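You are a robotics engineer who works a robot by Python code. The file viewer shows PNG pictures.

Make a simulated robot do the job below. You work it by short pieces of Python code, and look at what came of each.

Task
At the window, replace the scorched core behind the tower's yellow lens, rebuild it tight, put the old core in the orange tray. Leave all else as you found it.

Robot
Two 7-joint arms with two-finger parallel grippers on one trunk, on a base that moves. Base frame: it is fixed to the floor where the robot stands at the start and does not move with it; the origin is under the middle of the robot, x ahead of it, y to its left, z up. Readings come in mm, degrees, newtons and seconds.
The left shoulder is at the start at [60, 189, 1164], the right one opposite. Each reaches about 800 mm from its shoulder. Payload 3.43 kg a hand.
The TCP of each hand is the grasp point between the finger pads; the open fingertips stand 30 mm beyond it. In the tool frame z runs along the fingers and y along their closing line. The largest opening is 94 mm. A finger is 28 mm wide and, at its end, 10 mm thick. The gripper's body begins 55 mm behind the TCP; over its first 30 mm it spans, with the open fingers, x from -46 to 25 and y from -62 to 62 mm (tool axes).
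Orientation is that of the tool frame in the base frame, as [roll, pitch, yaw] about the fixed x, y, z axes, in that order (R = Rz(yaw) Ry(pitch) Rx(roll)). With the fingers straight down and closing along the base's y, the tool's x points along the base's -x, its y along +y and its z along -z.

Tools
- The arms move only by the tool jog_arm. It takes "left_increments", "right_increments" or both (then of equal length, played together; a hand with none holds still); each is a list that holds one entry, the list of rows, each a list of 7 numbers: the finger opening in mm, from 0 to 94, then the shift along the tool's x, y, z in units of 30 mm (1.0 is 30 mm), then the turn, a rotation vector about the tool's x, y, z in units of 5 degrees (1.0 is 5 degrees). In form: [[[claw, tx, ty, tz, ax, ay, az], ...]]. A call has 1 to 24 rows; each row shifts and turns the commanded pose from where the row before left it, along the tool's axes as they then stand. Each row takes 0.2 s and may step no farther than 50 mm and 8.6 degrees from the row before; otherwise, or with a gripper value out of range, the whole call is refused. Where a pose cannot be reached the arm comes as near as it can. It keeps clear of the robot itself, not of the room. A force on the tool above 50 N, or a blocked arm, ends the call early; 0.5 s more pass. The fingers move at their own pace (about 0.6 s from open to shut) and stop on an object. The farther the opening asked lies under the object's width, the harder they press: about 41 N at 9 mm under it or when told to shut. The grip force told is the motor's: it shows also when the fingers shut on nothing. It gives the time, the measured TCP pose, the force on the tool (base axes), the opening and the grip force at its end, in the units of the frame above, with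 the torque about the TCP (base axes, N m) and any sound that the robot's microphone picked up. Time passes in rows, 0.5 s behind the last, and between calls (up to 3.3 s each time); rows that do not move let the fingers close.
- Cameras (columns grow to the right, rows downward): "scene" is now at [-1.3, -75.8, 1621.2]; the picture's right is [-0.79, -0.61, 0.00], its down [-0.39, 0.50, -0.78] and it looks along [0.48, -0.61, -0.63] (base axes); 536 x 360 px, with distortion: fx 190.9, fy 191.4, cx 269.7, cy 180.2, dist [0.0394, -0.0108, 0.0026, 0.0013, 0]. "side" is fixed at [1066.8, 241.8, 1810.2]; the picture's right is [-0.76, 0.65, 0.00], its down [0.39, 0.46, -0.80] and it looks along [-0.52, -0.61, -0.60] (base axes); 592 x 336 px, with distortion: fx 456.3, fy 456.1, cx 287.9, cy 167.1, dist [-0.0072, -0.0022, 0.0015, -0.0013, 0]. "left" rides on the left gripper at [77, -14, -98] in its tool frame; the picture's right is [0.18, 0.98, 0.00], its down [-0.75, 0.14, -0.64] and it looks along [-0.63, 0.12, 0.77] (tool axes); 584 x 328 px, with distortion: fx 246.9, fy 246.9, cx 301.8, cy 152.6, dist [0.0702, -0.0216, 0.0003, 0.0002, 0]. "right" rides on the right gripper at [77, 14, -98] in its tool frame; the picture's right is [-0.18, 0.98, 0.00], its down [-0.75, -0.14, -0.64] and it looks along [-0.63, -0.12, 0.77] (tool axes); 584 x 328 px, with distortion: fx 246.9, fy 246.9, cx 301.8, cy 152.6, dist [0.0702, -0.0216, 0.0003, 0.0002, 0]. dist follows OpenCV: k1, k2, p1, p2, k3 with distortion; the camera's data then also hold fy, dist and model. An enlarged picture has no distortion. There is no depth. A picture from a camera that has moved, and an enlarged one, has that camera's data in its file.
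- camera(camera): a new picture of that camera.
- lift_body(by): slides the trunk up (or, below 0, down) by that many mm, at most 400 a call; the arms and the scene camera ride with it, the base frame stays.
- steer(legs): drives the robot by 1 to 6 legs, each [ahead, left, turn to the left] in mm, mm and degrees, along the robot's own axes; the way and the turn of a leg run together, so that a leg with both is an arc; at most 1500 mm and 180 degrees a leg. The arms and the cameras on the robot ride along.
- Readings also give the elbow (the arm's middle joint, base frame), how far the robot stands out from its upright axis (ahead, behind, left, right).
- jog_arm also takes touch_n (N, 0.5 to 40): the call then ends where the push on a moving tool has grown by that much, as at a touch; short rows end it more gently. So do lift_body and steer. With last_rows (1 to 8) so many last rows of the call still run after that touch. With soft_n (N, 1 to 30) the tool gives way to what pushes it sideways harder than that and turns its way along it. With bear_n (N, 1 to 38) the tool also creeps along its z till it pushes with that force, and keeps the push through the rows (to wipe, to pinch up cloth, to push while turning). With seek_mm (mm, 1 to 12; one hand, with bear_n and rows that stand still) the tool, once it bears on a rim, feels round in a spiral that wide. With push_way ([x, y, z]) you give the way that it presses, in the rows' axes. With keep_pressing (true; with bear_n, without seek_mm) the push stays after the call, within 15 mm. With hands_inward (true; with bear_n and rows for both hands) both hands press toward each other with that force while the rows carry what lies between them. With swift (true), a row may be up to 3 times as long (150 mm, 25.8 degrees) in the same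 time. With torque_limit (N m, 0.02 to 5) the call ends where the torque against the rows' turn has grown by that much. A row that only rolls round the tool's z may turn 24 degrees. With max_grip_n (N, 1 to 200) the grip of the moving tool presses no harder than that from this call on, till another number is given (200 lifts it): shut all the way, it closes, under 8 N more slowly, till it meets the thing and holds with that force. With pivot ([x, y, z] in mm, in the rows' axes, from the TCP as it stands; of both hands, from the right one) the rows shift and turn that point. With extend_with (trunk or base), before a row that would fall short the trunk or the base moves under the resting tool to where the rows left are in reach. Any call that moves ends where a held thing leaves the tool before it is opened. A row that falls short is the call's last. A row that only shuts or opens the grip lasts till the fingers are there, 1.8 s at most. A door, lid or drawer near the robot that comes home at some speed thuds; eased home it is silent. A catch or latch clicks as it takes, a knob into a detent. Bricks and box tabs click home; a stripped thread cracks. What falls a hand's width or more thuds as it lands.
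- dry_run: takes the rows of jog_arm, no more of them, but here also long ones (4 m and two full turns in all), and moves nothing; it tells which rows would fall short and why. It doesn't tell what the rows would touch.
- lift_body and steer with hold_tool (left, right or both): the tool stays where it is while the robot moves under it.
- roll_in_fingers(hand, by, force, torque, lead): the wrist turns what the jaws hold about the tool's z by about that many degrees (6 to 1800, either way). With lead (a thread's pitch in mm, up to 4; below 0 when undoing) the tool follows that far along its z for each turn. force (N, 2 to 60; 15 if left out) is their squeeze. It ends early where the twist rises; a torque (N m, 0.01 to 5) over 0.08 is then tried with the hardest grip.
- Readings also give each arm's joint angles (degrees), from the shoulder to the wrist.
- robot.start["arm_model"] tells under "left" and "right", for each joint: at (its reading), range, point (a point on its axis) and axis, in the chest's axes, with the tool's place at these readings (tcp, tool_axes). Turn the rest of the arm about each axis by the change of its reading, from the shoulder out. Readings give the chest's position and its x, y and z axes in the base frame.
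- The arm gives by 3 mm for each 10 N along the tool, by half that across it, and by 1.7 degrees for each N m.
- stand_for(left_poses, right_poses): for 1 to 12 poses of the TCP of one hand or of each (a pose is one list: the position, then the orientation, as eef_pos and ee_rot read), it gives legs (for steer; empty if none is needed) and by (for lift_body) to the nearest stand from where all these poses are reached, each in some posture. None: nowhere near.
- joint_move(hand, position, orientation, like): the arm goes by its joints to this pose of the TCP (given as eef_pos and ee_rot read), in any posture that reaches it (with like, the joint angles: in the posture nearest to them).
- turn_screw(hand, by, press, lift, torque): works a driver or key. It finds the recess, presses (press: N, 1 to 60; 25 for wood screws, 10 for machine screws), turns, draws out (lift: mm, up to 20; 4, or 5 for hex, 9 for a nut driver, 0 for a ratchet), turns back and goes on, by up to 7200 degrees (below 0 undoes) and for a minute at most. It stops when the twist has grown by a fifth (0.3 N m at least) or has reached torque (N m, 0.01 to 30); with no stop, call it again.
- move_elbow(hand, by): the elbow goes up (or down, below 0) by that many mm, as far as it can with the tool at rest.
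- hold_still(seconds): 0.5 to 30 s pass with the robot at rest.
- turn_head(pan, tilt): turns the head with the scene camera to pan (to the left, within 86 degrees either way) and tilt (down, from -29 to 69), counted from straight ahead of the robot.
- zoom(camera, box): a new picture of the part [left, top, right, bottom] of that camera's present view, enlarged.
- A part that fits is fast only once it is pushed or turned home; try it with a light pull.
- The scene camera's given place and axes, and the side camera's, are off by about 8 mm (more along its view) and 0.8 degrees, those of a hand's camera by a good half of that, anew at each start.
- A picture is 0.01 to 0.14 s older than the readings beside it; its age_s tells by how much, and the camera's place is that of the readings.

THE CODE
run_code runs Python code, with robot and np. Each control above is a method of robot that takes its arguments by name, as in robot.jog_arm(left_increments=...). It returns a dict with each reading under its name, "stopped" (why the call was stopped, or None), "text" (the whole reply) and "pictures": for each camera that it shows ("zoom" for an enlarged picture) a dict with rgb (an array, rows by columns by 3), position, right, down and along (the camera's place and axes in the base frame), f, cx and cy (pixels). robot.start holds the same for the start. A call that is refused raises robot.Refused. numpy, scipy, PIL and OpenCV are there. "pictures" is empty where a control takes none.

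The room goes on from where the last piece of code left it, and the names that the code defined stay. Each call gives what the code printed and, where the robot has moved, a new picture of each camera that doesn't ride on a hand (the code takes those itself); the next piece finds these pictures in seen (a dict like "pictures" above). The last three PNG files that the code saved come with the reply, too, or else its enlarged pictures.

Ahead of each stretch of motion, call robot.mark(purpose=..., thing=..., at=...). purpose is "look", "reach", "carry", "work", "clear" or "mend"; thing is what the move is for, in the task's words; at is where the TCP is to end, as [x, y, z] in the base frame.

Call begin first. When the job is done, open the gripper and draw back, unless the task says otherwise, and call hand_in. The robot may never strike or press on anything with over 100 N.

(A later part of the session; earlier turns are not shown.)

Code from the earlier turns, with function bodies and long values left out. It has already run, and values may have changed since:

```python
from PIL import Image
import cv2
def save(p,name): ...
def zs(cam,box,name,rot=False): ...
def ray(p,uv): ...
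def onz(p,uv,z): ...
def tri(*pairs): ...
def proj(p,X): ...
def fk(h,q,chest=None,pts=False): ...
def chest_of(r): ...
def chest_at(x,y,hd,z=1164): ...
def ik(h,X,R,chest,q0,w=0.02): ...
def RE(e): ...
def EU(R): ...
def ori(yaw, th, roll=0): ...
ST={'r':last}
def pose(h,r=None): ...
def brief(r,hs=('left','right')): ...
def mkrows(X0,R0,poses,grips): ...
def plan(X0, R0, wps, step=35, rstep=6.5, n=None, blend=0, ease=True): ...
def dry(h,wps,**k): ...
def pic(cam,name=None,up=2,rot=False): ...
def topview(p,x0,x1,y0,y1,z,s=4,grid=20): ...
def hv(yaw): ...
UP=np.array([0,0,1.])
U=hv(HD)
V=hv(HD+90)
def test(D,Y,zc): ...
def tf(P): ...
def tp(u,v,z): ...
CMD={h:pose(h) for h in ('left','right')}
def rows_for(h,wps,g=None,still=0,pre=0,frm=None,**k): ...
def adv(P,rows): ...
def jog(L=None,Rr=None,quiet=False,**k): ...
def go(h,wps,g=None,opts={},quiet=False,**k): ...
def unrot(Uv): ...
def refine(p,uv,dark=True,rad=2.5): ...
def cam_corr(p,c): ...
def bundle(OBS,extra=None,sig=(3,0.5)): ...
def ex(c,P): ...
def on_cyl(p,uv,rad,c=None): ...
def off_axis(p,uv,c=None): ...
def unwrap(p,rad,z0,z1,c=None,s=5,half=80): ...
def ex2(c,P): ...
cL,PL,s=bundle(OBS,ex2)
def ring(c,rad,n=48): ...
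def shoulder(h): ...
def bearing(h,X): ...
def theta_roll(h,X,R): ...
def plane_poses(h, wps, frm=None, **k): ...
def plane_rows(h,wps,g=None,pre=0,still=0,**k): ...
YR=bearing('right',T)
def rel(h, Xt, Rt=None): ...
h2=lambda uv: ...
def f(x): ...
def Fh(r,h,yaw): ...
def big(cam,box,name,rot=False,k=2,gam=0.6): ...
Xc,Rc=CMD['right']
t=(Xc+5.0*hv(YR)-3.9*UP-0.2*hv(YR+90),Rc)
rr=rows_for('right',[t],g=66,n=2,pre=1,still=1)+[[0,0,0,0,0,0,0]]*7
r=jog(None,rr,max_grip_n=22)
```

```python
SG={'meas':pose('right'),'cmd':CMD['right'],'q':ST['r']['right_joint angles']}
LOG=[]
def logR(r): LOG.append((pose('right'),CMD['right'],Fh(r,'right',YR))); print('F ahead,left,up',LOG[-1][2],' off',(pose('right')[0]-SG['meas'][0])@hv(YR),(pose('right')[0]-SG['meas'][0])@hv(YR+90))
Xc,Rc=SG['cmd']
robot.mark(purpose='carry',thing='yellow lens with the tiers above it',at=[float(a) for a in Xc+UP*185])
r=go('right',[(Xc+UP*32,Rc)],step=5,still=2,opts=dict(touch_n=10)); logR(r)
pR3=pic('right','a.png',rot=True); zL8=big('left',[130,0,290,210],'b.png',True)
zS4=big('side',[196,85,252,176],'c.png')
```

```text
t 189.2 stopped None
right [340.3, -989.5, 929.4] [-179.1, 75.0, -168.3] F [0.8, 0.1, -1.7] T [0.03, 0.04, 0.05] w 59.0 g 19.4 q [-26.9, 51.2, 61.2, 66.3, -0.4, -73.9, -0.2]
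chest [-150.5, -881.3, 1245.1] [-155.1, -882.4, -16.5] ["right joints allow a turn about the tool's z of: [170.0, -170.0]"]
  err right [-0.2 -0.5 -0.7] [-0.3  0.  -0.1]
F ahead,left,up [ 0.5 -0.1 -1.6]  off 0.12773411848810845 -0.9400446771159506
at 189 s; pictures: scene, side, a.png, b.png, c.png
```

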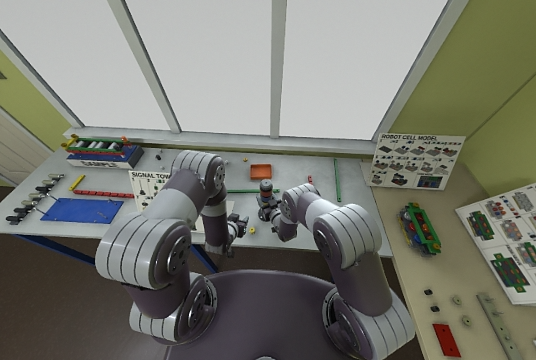

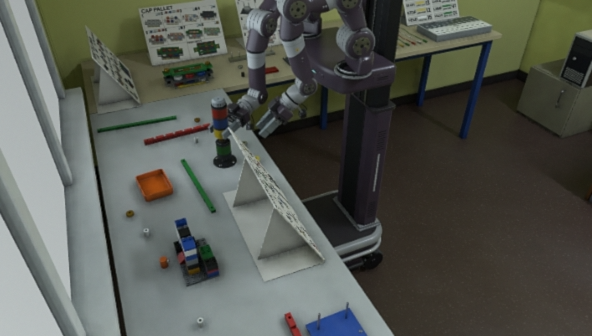

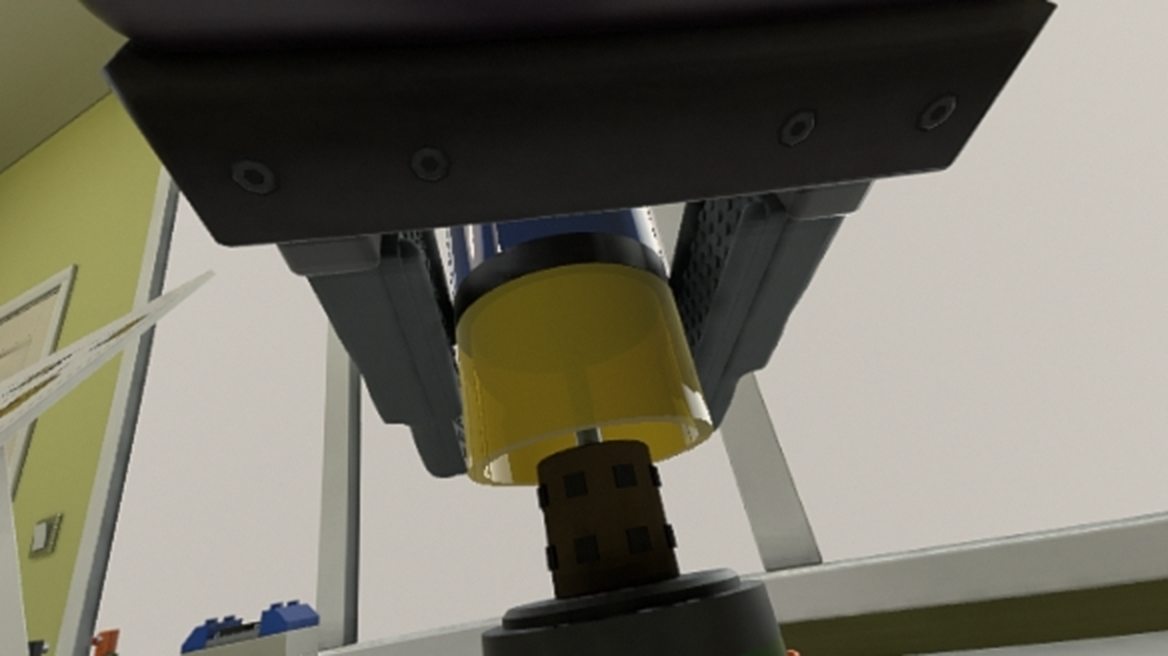

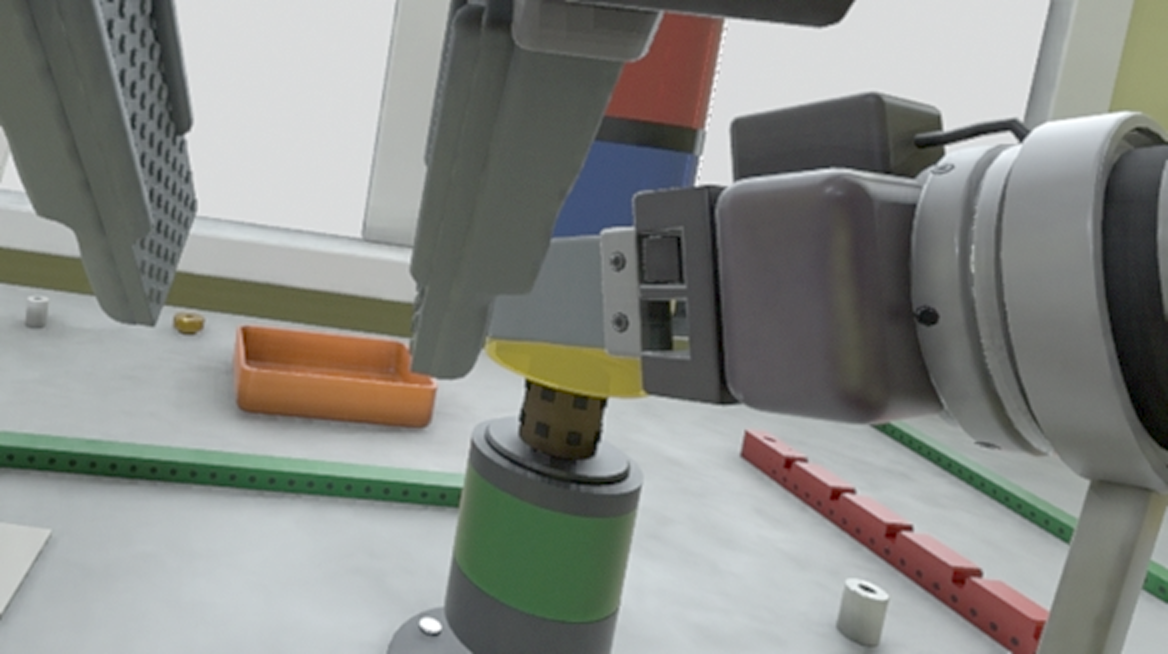

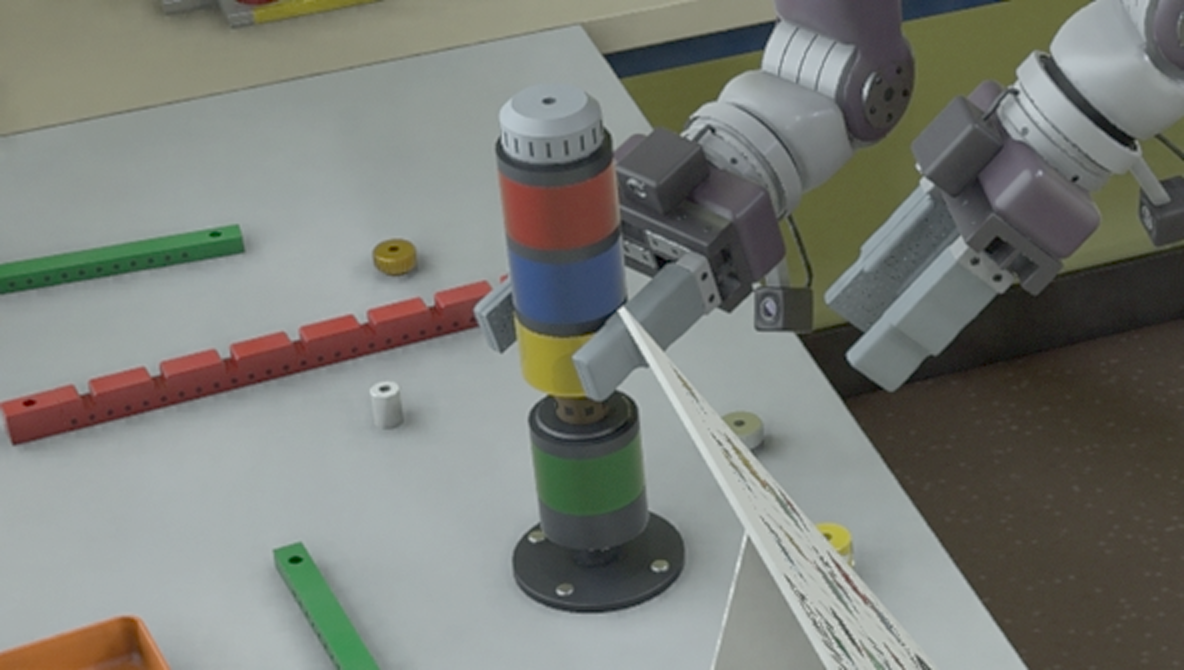

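```python
r=go('right',[(Xc+UP*122,Rc)],step=6,still=2,opts=dict(touch_n=8)); logR(r)
pR4=pic('right','a.png',rot=True)
zR4=big('right',[220,60,380,180],'b.png',True)
zS5=big('side',[190,66,252,150],'c.png')
```

```text
t 193.6 stopped None
right [339.6, -987.0, 1018.5] [-179.2, 75.0, -168.4] F [-0.4, -0.5, -2.0] T [0.03, 0.03, -0.03] w 59.0 g 19.3 q [-27.1, 30.8, 62.2, 81.6, -0.3, -69.7, -0.2]
chest [-150.8, -881.5, 1245.1] [-155.1, -882.4, -16.5] ["right joints allow a turn about the tool's z of: [170.0, -170.0]"]
  err right [-0.9  2.  -1.6] [-0.3  0.  -0.2]
F ahead,left,up [-0.9 -0.5 -1.9]  off -0.09606651509720535 1.6464419894661133
at 194 s; pictures: scene, side, a.png, b.png, c.png
```

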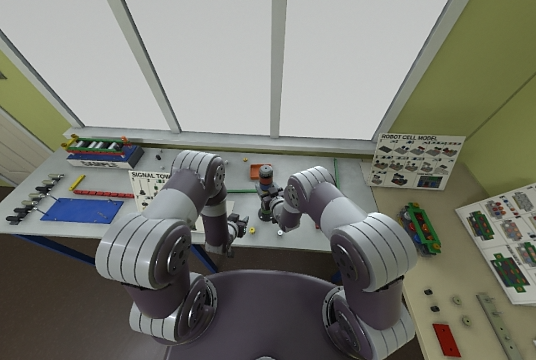

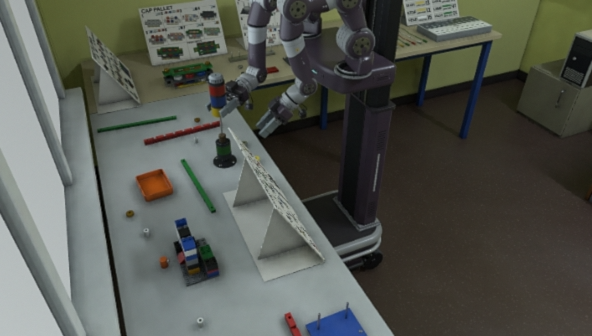

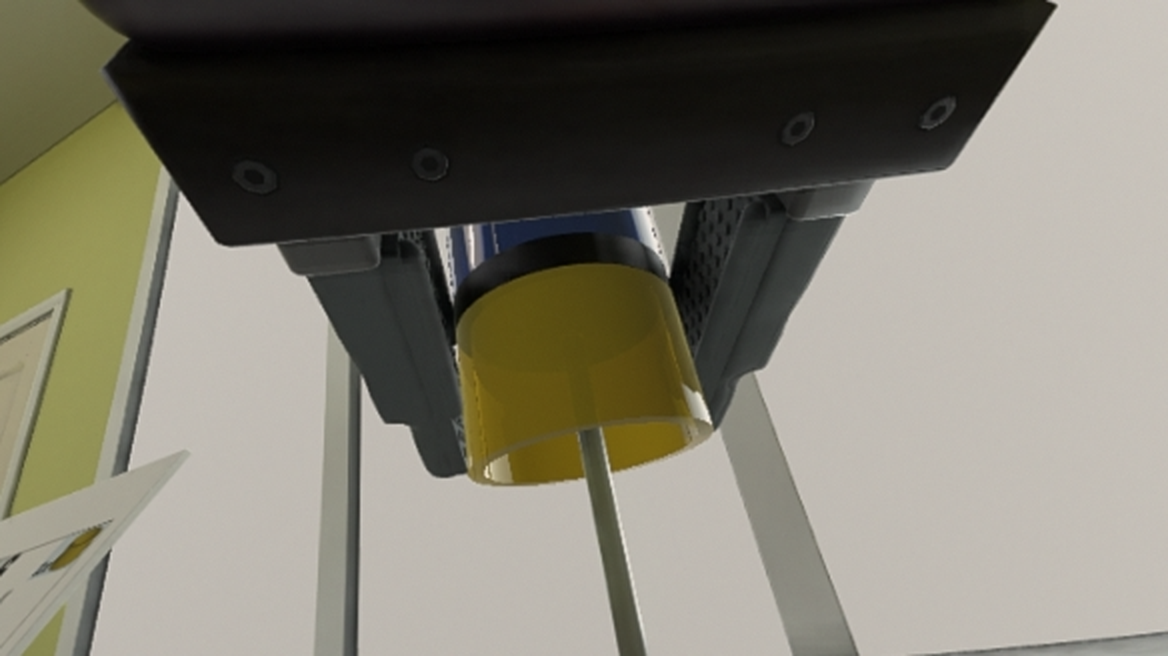

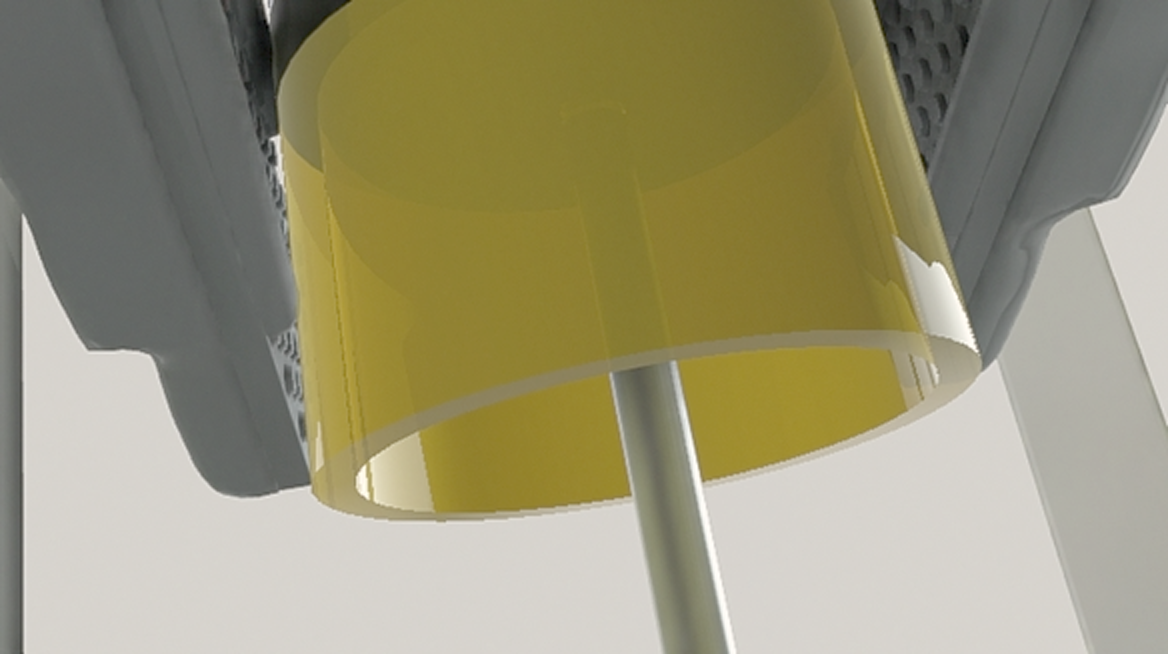

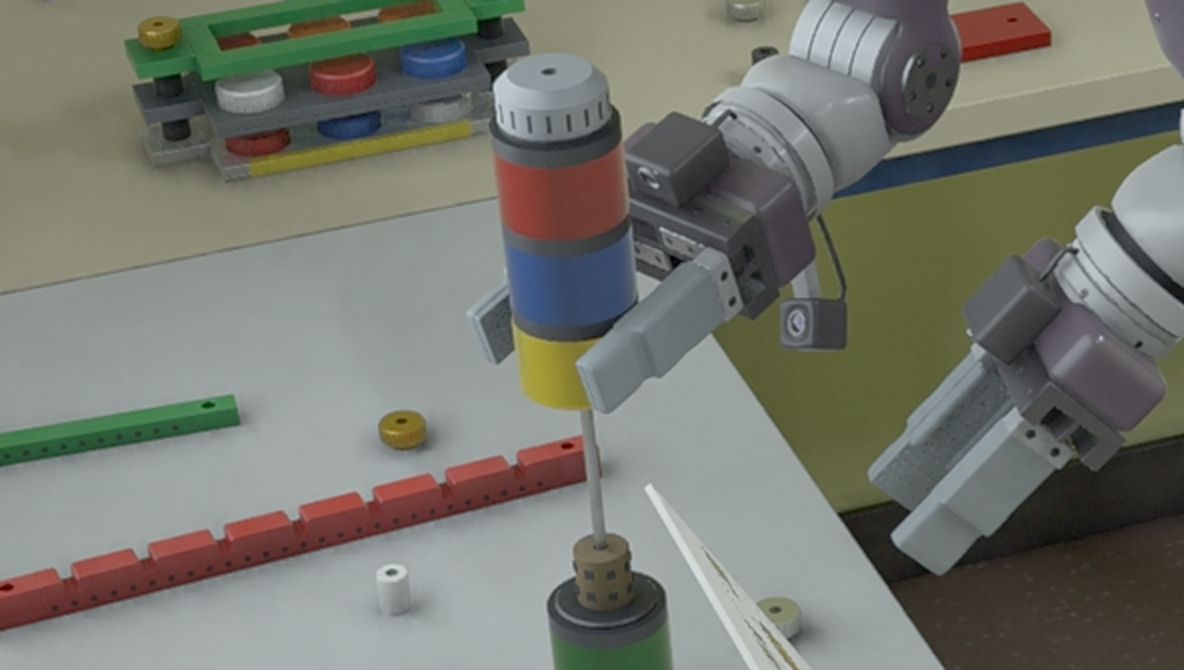

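```python
ASIDE=Xc+UP*188-45*U-175*V
robot.mark(purpose='carry',thing='yellow lens with the tiers above it',at=[float(a) for a in ASIDE])
ps=[(Xc+UP*z,Rc) for z in (126,132,140,150,162,174)]+plan(Xc+UP*174,Rc,[(Xc+UP*188,Rc),(ASIDE,Rc)],step=15,blend=10,n=15)
rr=mkrows(*CMD['right'],ps,[0]*len(ps))
for p in ps: print(tf(p[0]),end=' ')
t=robot.dry_run(right_increments=[rr])['text']; print(t)
assert 'every row' in t
r=jog(None,rr)
pR5=pic('right','a.png',rot=True); pL8=pic('left','b.png',rot=True)
zS6=big('side',[170,50,270,176],'c.png')
```

```text
[  -1.7   -2.3 1024.1] [  -1.7   -2.3 1030.1] [  -1.7   -2.3 1038.1] [  -1.7   -2.3 1048.1] [  -1.7   -2.3 1060.1] [  -1.7   -2.3 1072.1] [  -1.7   -2.3 1078.6] [  -3.2   -7.8 1085.3] [  -6.6  -21.1 1086.1] [ -10.2  -35.1 1086.1] [ -13.8  -49.2 1086.1] [ -17.4  -63.3 1086.1] [ -21.1  -77.4 1086.1] [ -24.7  -91.4 1086.1] [ -28.3 -105.5 1086.1] [ -31.9 -119.6 1086.1] [ -35.5 -133.6 1086.1] [ -39.2 -147.7 1086.1] [ -42.8 -161.8 1086.1] [ -45.5 -172.3 1086.1] [ -46.7 -177.3 1086.1] every row is in reach
t 198.7 stopped None
right [244.6, -1141.9, 1084.6] [-179.2, 75.0, -168.5] F [1.1, 0.0, -1.7] T [-0.01, -0.03, -0.01] w 59.0 g 19.3 q [9.9, 8.9, 66.3, 105.0, -37.2, -75.3, -0.4]
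chest [-151.4, -883.9, 1245.3] [-155.1, -882.4, -16.5] ["right joints allow a turn about the tool's z of: [180.0, -180.0]"]
  err right [-1.7  1.3 -1.5] [-0.3  0.  -0.3]
at 199 s; pictures: scene, side, a.png, b.png, c.png
```

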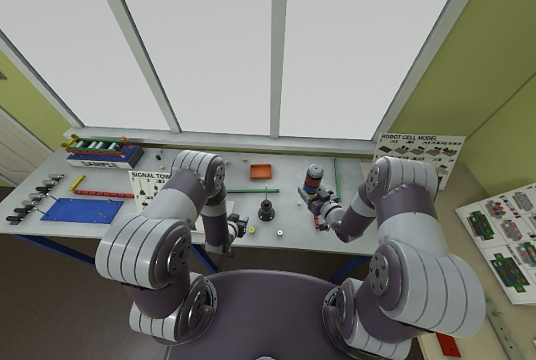

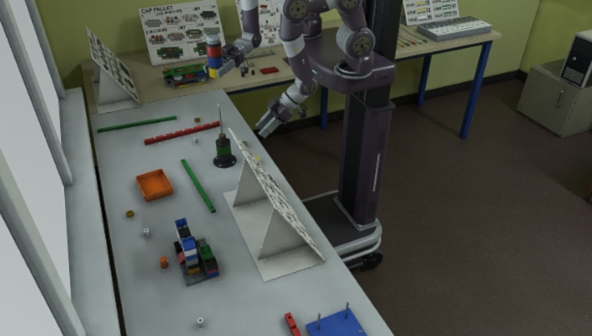

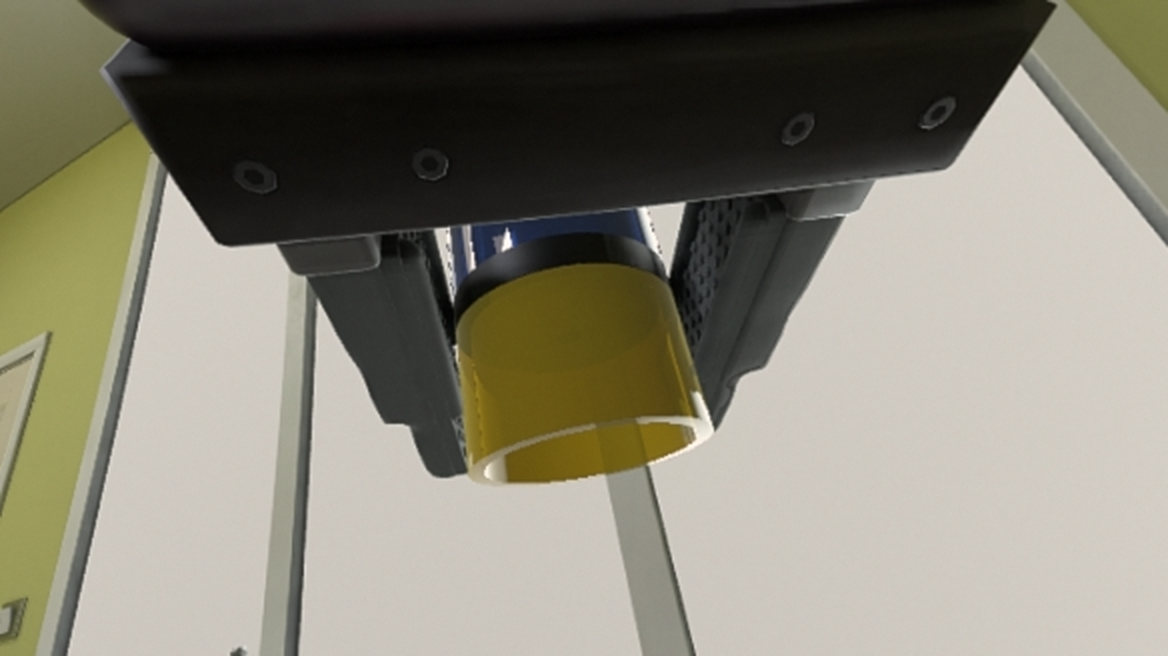

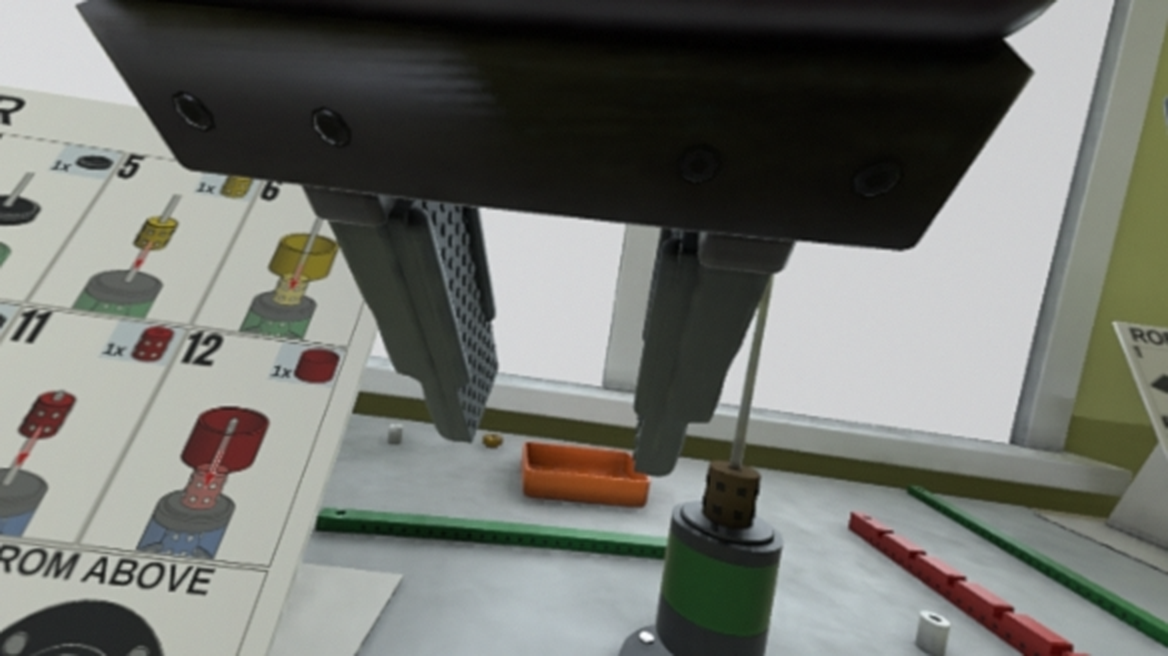

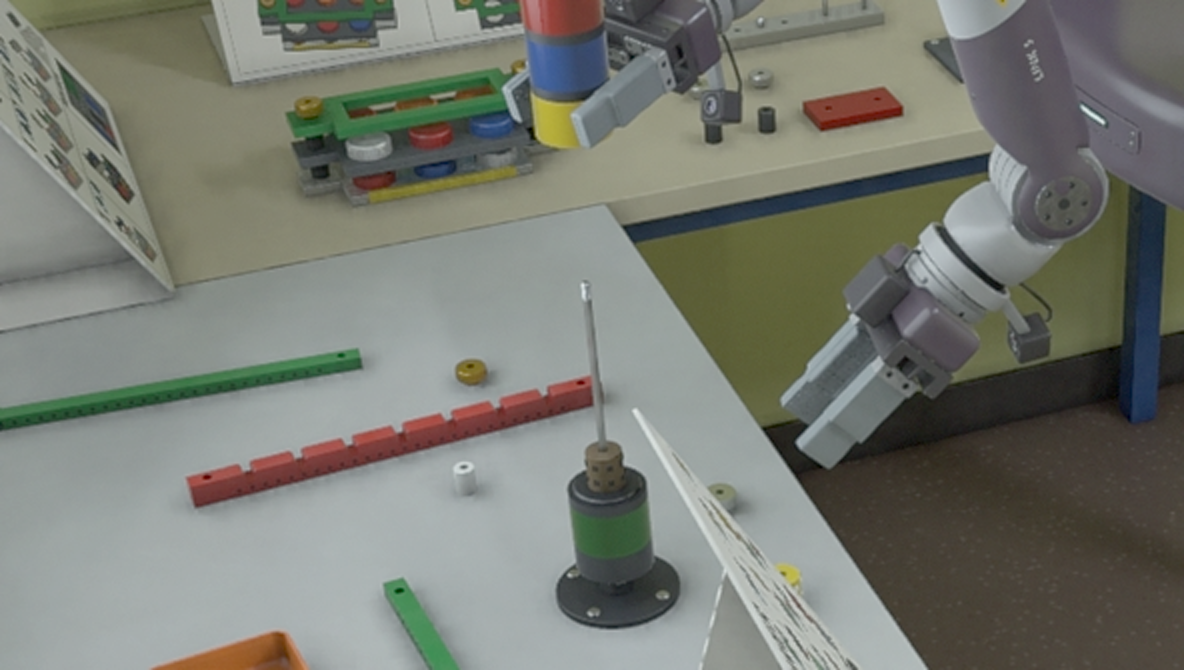

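```python
YL=-35.0; RL=ori(YL,45); HC=10.5
GC=tp(0,0,911.5)-HC*hv(YL)
robot.mark(purpose='reach',thing='scorched core',at=[float(a) for a in GC])
r=go('left',[(GC-85*hv(YL)+UP*22,RL),(GC-42*hv(YL)+UP*6,RL)],g=46,step=26,blend=20,still=1)
pL9=pic('left','a.png',rot=True)
zL9=big('left',[220,40,400,200],'b.png',True)
Image.fromarray(np.hstack([unwrap(cam_corr(zL9,cL),13,860,920,s=12),unwrap(cam_corr(zL9,cL),27.7,860,920,s=12)])).save('c.png')
```

```text
t 201.4 stopped None
left [300.5, -958.0, 918.0] [179.9, 45.1, 144.6] F [0.2, 0.1, 0.6] T [0.04, -0.02, -0.01] w 45.5 g 0.1 q [-18.4, 34.9, 56.9, 90.6, -0.3, -47.6, -0.2]
chest [-151.1, -884.2, 1245.3] [-155.1, -882.4, -16.5] ["left joints allow a turn about the tool's z of: [170.0, -170.0]"]
  err left [ 0.7 -0.8  0.5] [ 0.  -0.1 -0.3]
at 201 s; pictures: scene, side, a.png, b.png, c.png
```

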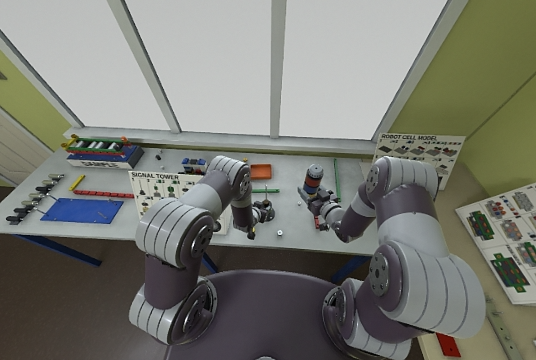

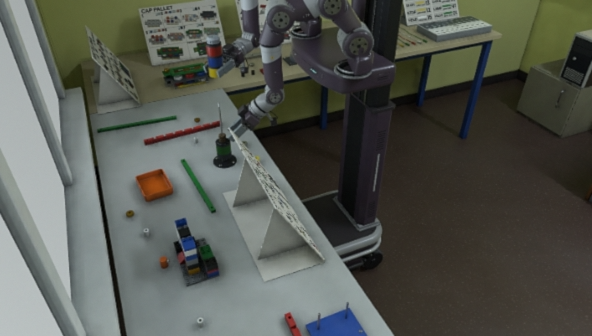

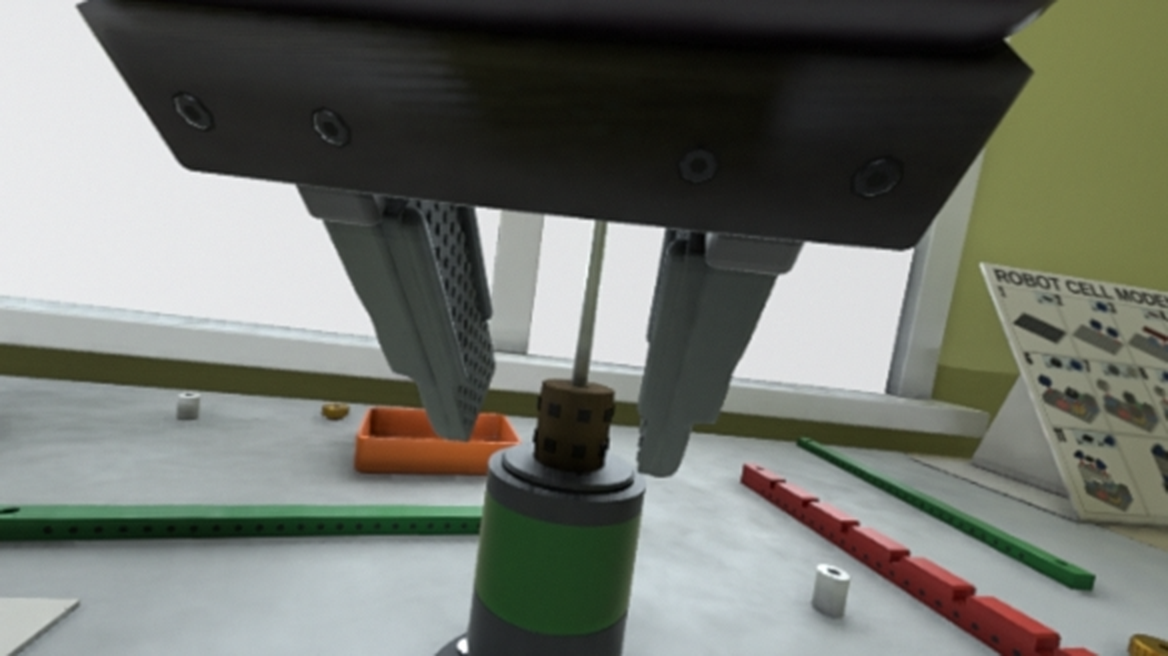

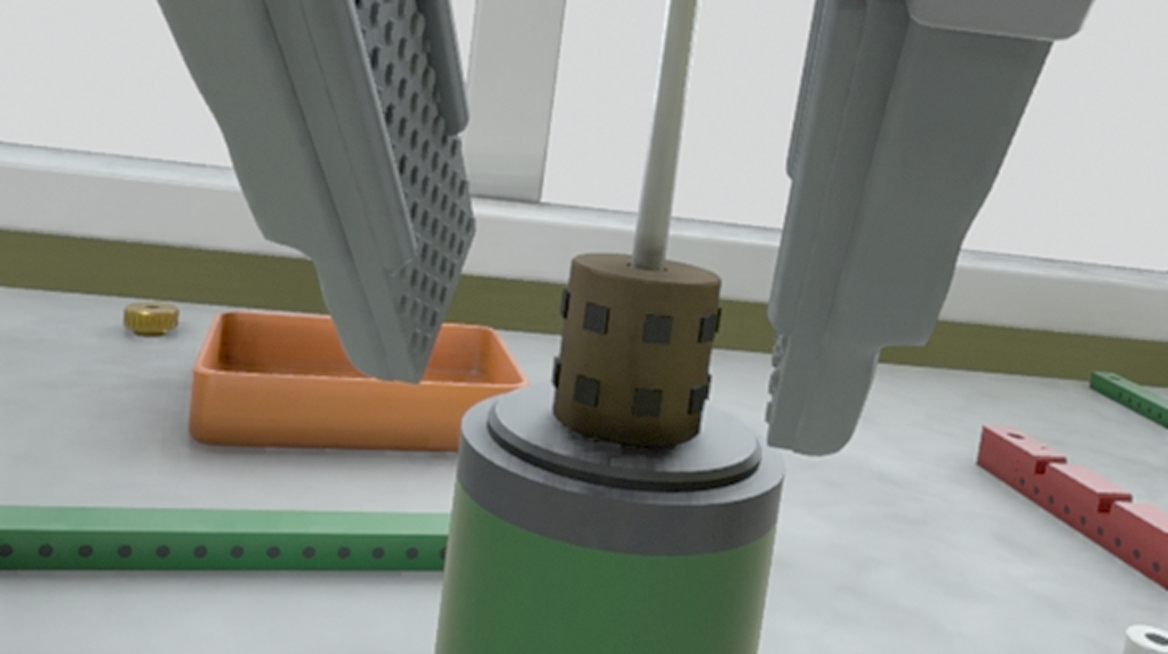

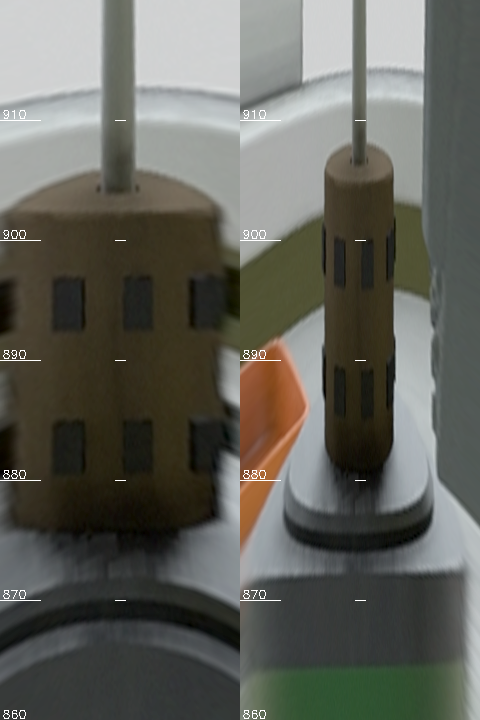

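```python
GC=tp(0,0,910.5)-HC*hv(YL)
r=go('left',[(GC,RL)],g=38,step=12,still=1)
zL10=big('left',[220,40,400,200],'a.png',True)
r=jog([[0,0,0,0,0,0,0]]*7,max_grip_n=18); print(Fh(r,'left',YL))
zL11=big('left',[220,40,400,200],'b.png',True)
zS7=big('side',[196,95,262,165],'c.png')
```

```text
t 203.2 stopped None
left [334.2, -981.4, 911.9] [-179.5, 45.1, 145.0] F [0.7, -0.2, 1.1] T [0.01, -0.03, -0.01] w 37.6 g 0.0 q [-18.2, 40.2, 52.5, 83.5, -1.0, -41.5, 0.6]
chest [-151.1, -884.3, 1245.3] [-155.1, -882.4, -16.5] ["left joints allow a turn about the tool's z of: [170.0, -170.0]"]
  err left [ 0.  -0.1  1.4] [-0.3  0.1 -0.4]
t 205.6 stopped None
left [333.3, -981.4, 910.5] [-179.6, 45.2, 144.8] F [-0.3, -1.2, 0.2] T [-0.01, 0.04, 0.0] w 24.9 g 15.5 q [-18.3, 40.1, 52.6, 83.6, -1.0, -41.6, 0.5]
chest [-152.2, -883.4, 1244.8] [-155.1, -882.4, -16.5] ["left joints allow a turn about the tool's z of: [170.0, -170.0]"]
  err left [-0.9 -0.1  0. ] [-0.3 -0.  -0.5]
[-0.2 -1.5 -0.1]
at 206 s; pictures: scene, side, a.png, b.png, c.png
```

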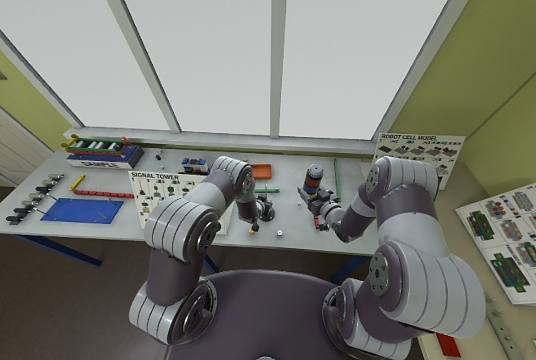

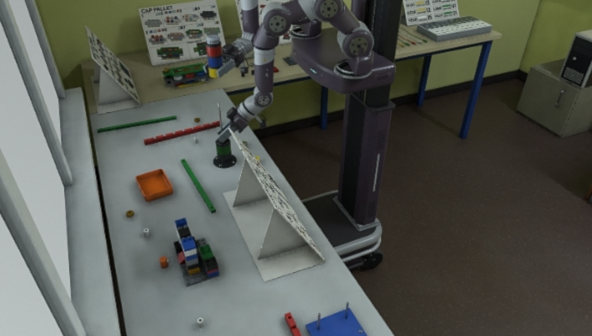

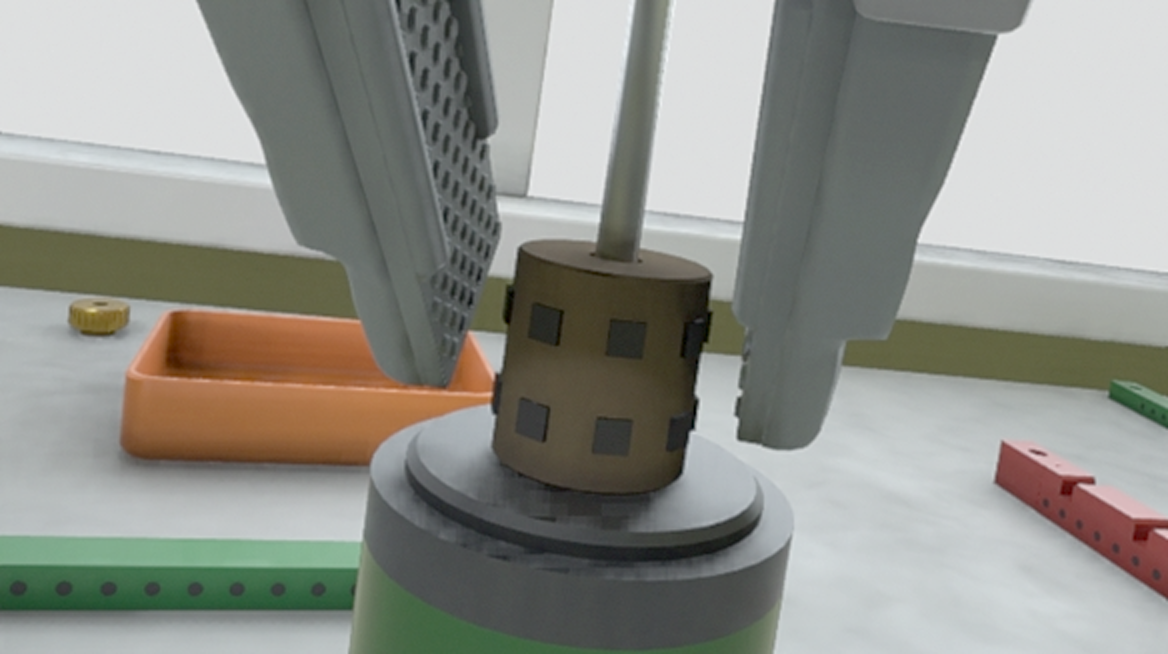

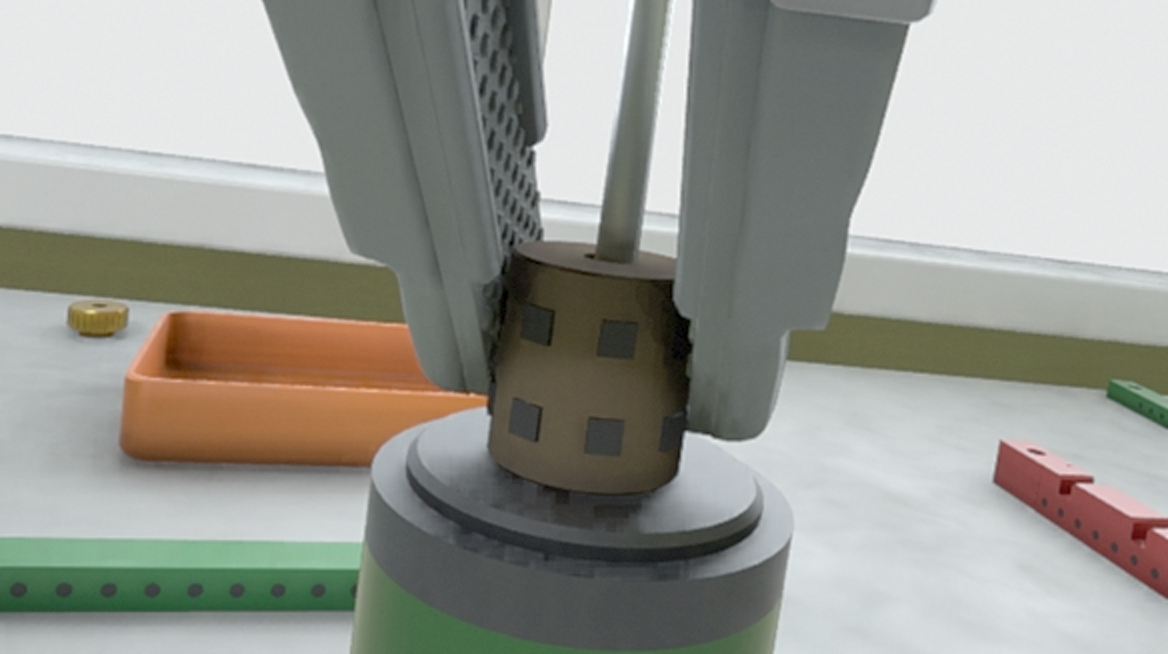

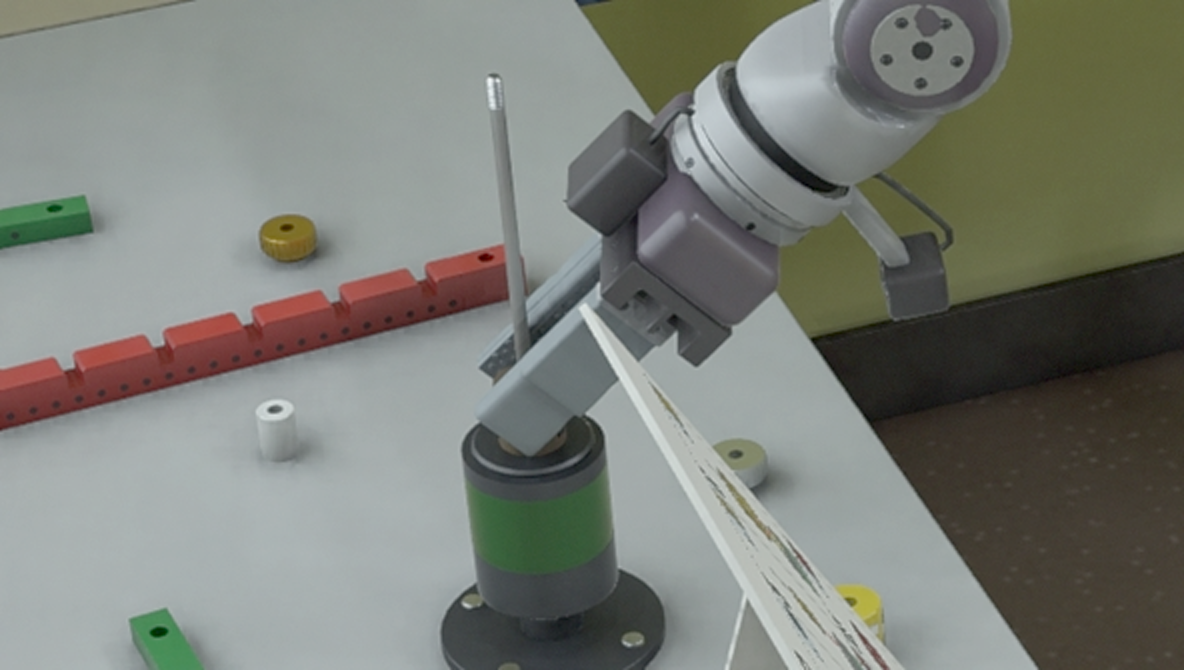

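```python
GC=GC-1.0*hv(YL+90)
OLD=tp(-105,0,0)
robot.mark(purpose='carry',thing='scorched core',at=[float(OLD[0]),float(OLD[1]),817.0])
r=go('left',[(GC+UP*8,RL),(GC+UP*140,RL)],step=12,still=2); print(Fh(r,'left',YL))
CTOP={'cmd':CMD['left'],'meas':pose('left')}
zL12=big('left',[220,40,400,200],'a.png',True)
zS8=big('side',[196,70,262,130],'b.png')
pR6=pic('right','c.png',rot=True)
```

```text
t 208.9 stopped None
left [334.0, -982.4, 1050.1] [-179.7, 45.2, 144.9] F [-0.1, -0.8, -0.2] T [0.01, -0.03, -0.03] w 24.9 g 15.8 q [-18.5, 15.0, 46.5, 100.9, -1.0, -27.7, 0.8]
chest [-152.2, -882.9, 1244.8] [-155.1, -882.4, -16.5] ["left joints allow a turn about the tool's z of: [170.0, -170.0]"]
  err left [ 0.4 -0.3 -0.4] [-0.3 -0.  -0.3]
[ 0.1  0.  -0.6]
at 209 s; pictures: scene, side, a.png, b.png, c.png
```

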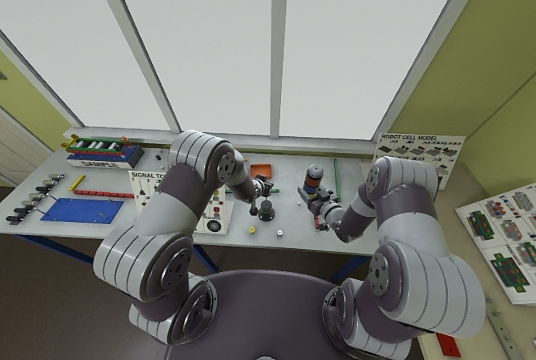

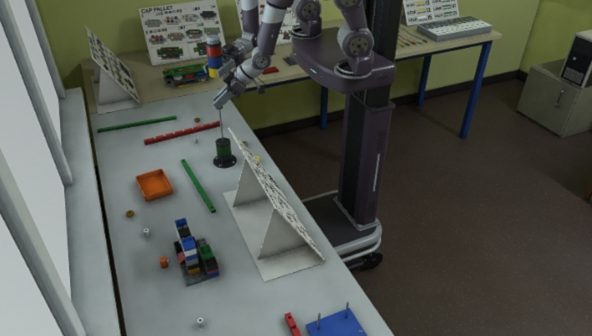

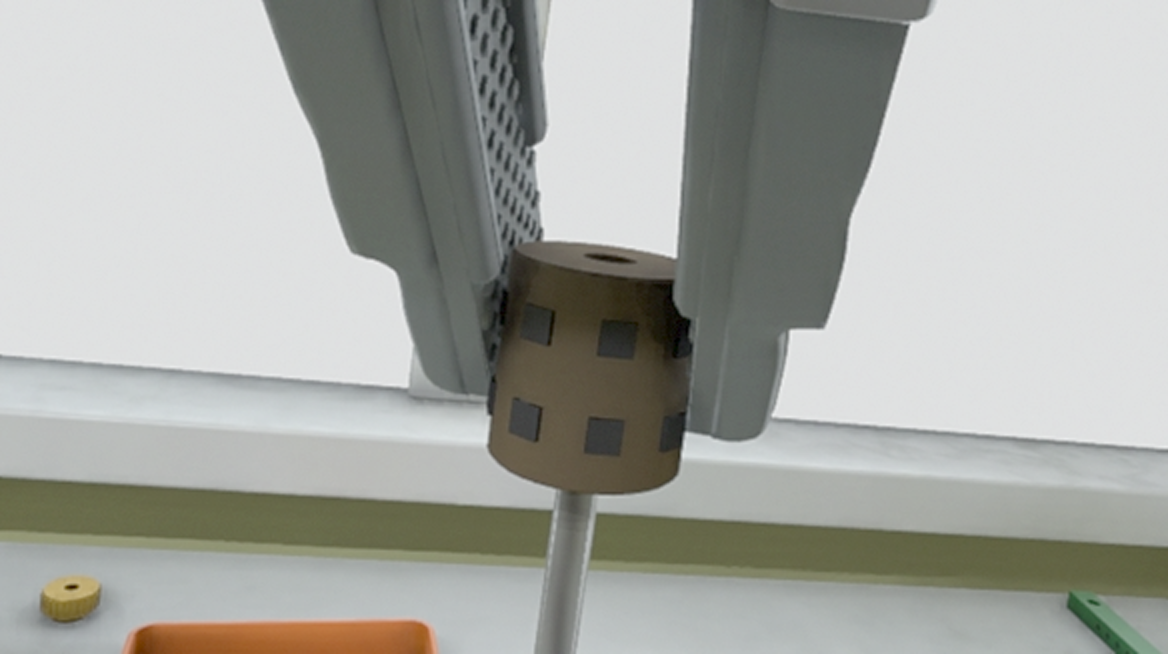

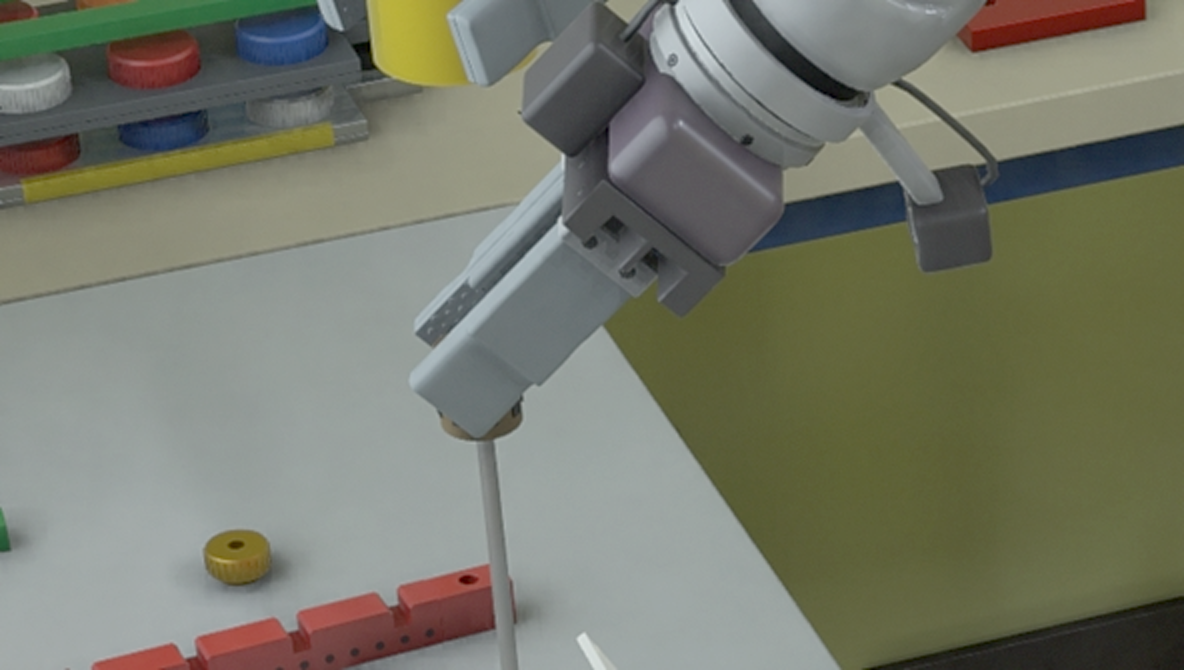

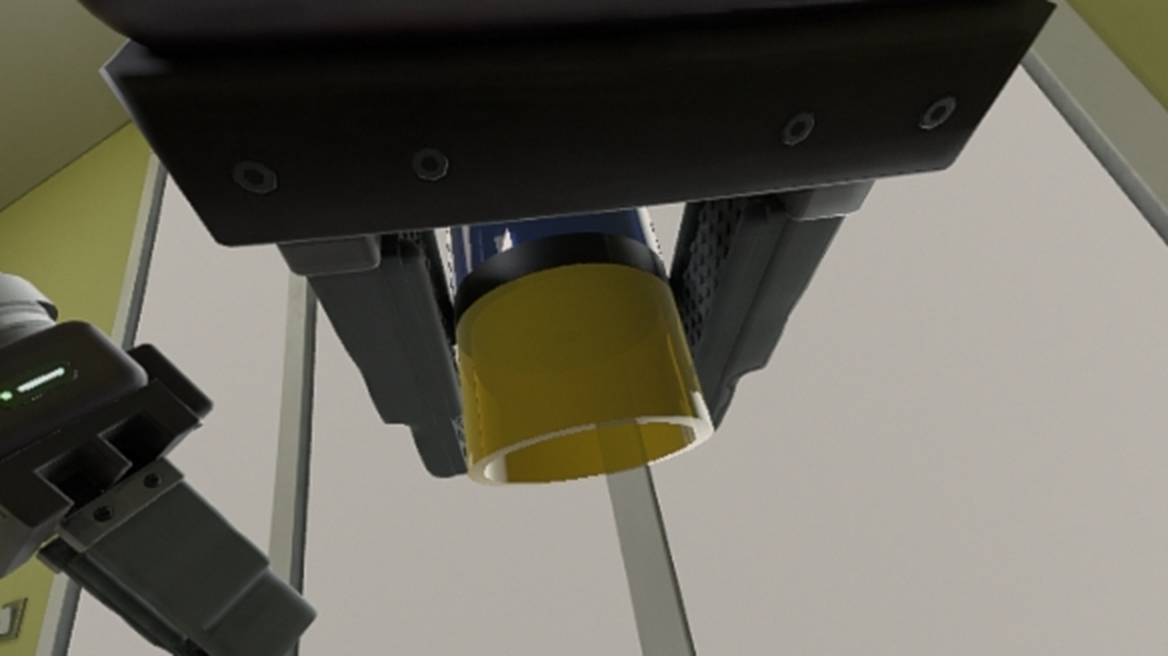

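```python
GO=OLD-HC*hv(YL)+UP*817.0
r=go('left',[(GC+UP*176,RL),(GO+UP*255+25*hv(YL),RL),(GO+UP*170,RL),(GO+UP*9,RL)],step=28,blend=14)
r=go('left',[(GO-UP*4,RL)],step=3,ease=False,opts=dict(touch_n=2.5))
zL13=big('left',[220,40,400,200],'a.png',True)
pL10=pic('left','b.png',rot=True)
```

```text
t 212.5 stopped None
left [232.2, -950.7, 825.3] [-179.7, 45.2, 144.9] F [-0.7, 0.5, -0.1] T [-0.04, 0.02, -0.01] w 24.9 g 15.4 q [-27.0, 50.5, 67.0, 76.7, 6.5, -59.3, 2.6]
chest [-152.4, -883.1, 1244.8] [-155.1, -882.4, -16.5] ["left joints allow a turn about the tool's z of: [170.0, -170.0]"]
  err left [-1.6 -0.1 -0.7] [-0.3 -0.  -0.3]
t 214.1 stopped stopped in row 5 (left hand): the force on the tool changed by as much as was asked; the commanded pose now lies on the row's line, as far along as the tool got
left [234.4, -950.4, 817.5] [-179.7, 45.2, 144.9] F [1.2, -0.1, -0.7] T [0.01, -0.03, 0.01] w 24.9 g 15.2 q [-26.8, 52.9, 66.7, 74.7, 6.3, -59.4, 2.5]
chest [-152.1, -883.1, 1244.8] [-155.1, -882.4, -16.5] ["left joints allow a turn about the tool's z of: [170.0, -170.0]", "stopped in row 5 (left hand): the force on the tool changed by as much as was asked; the commanded pose now lies on the row's line, as far along as the tool got"]
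  err left [0. 0. 0.] [0. 0. 0.]
at 214 s; pictures: scene, side, a.png, b.png
```

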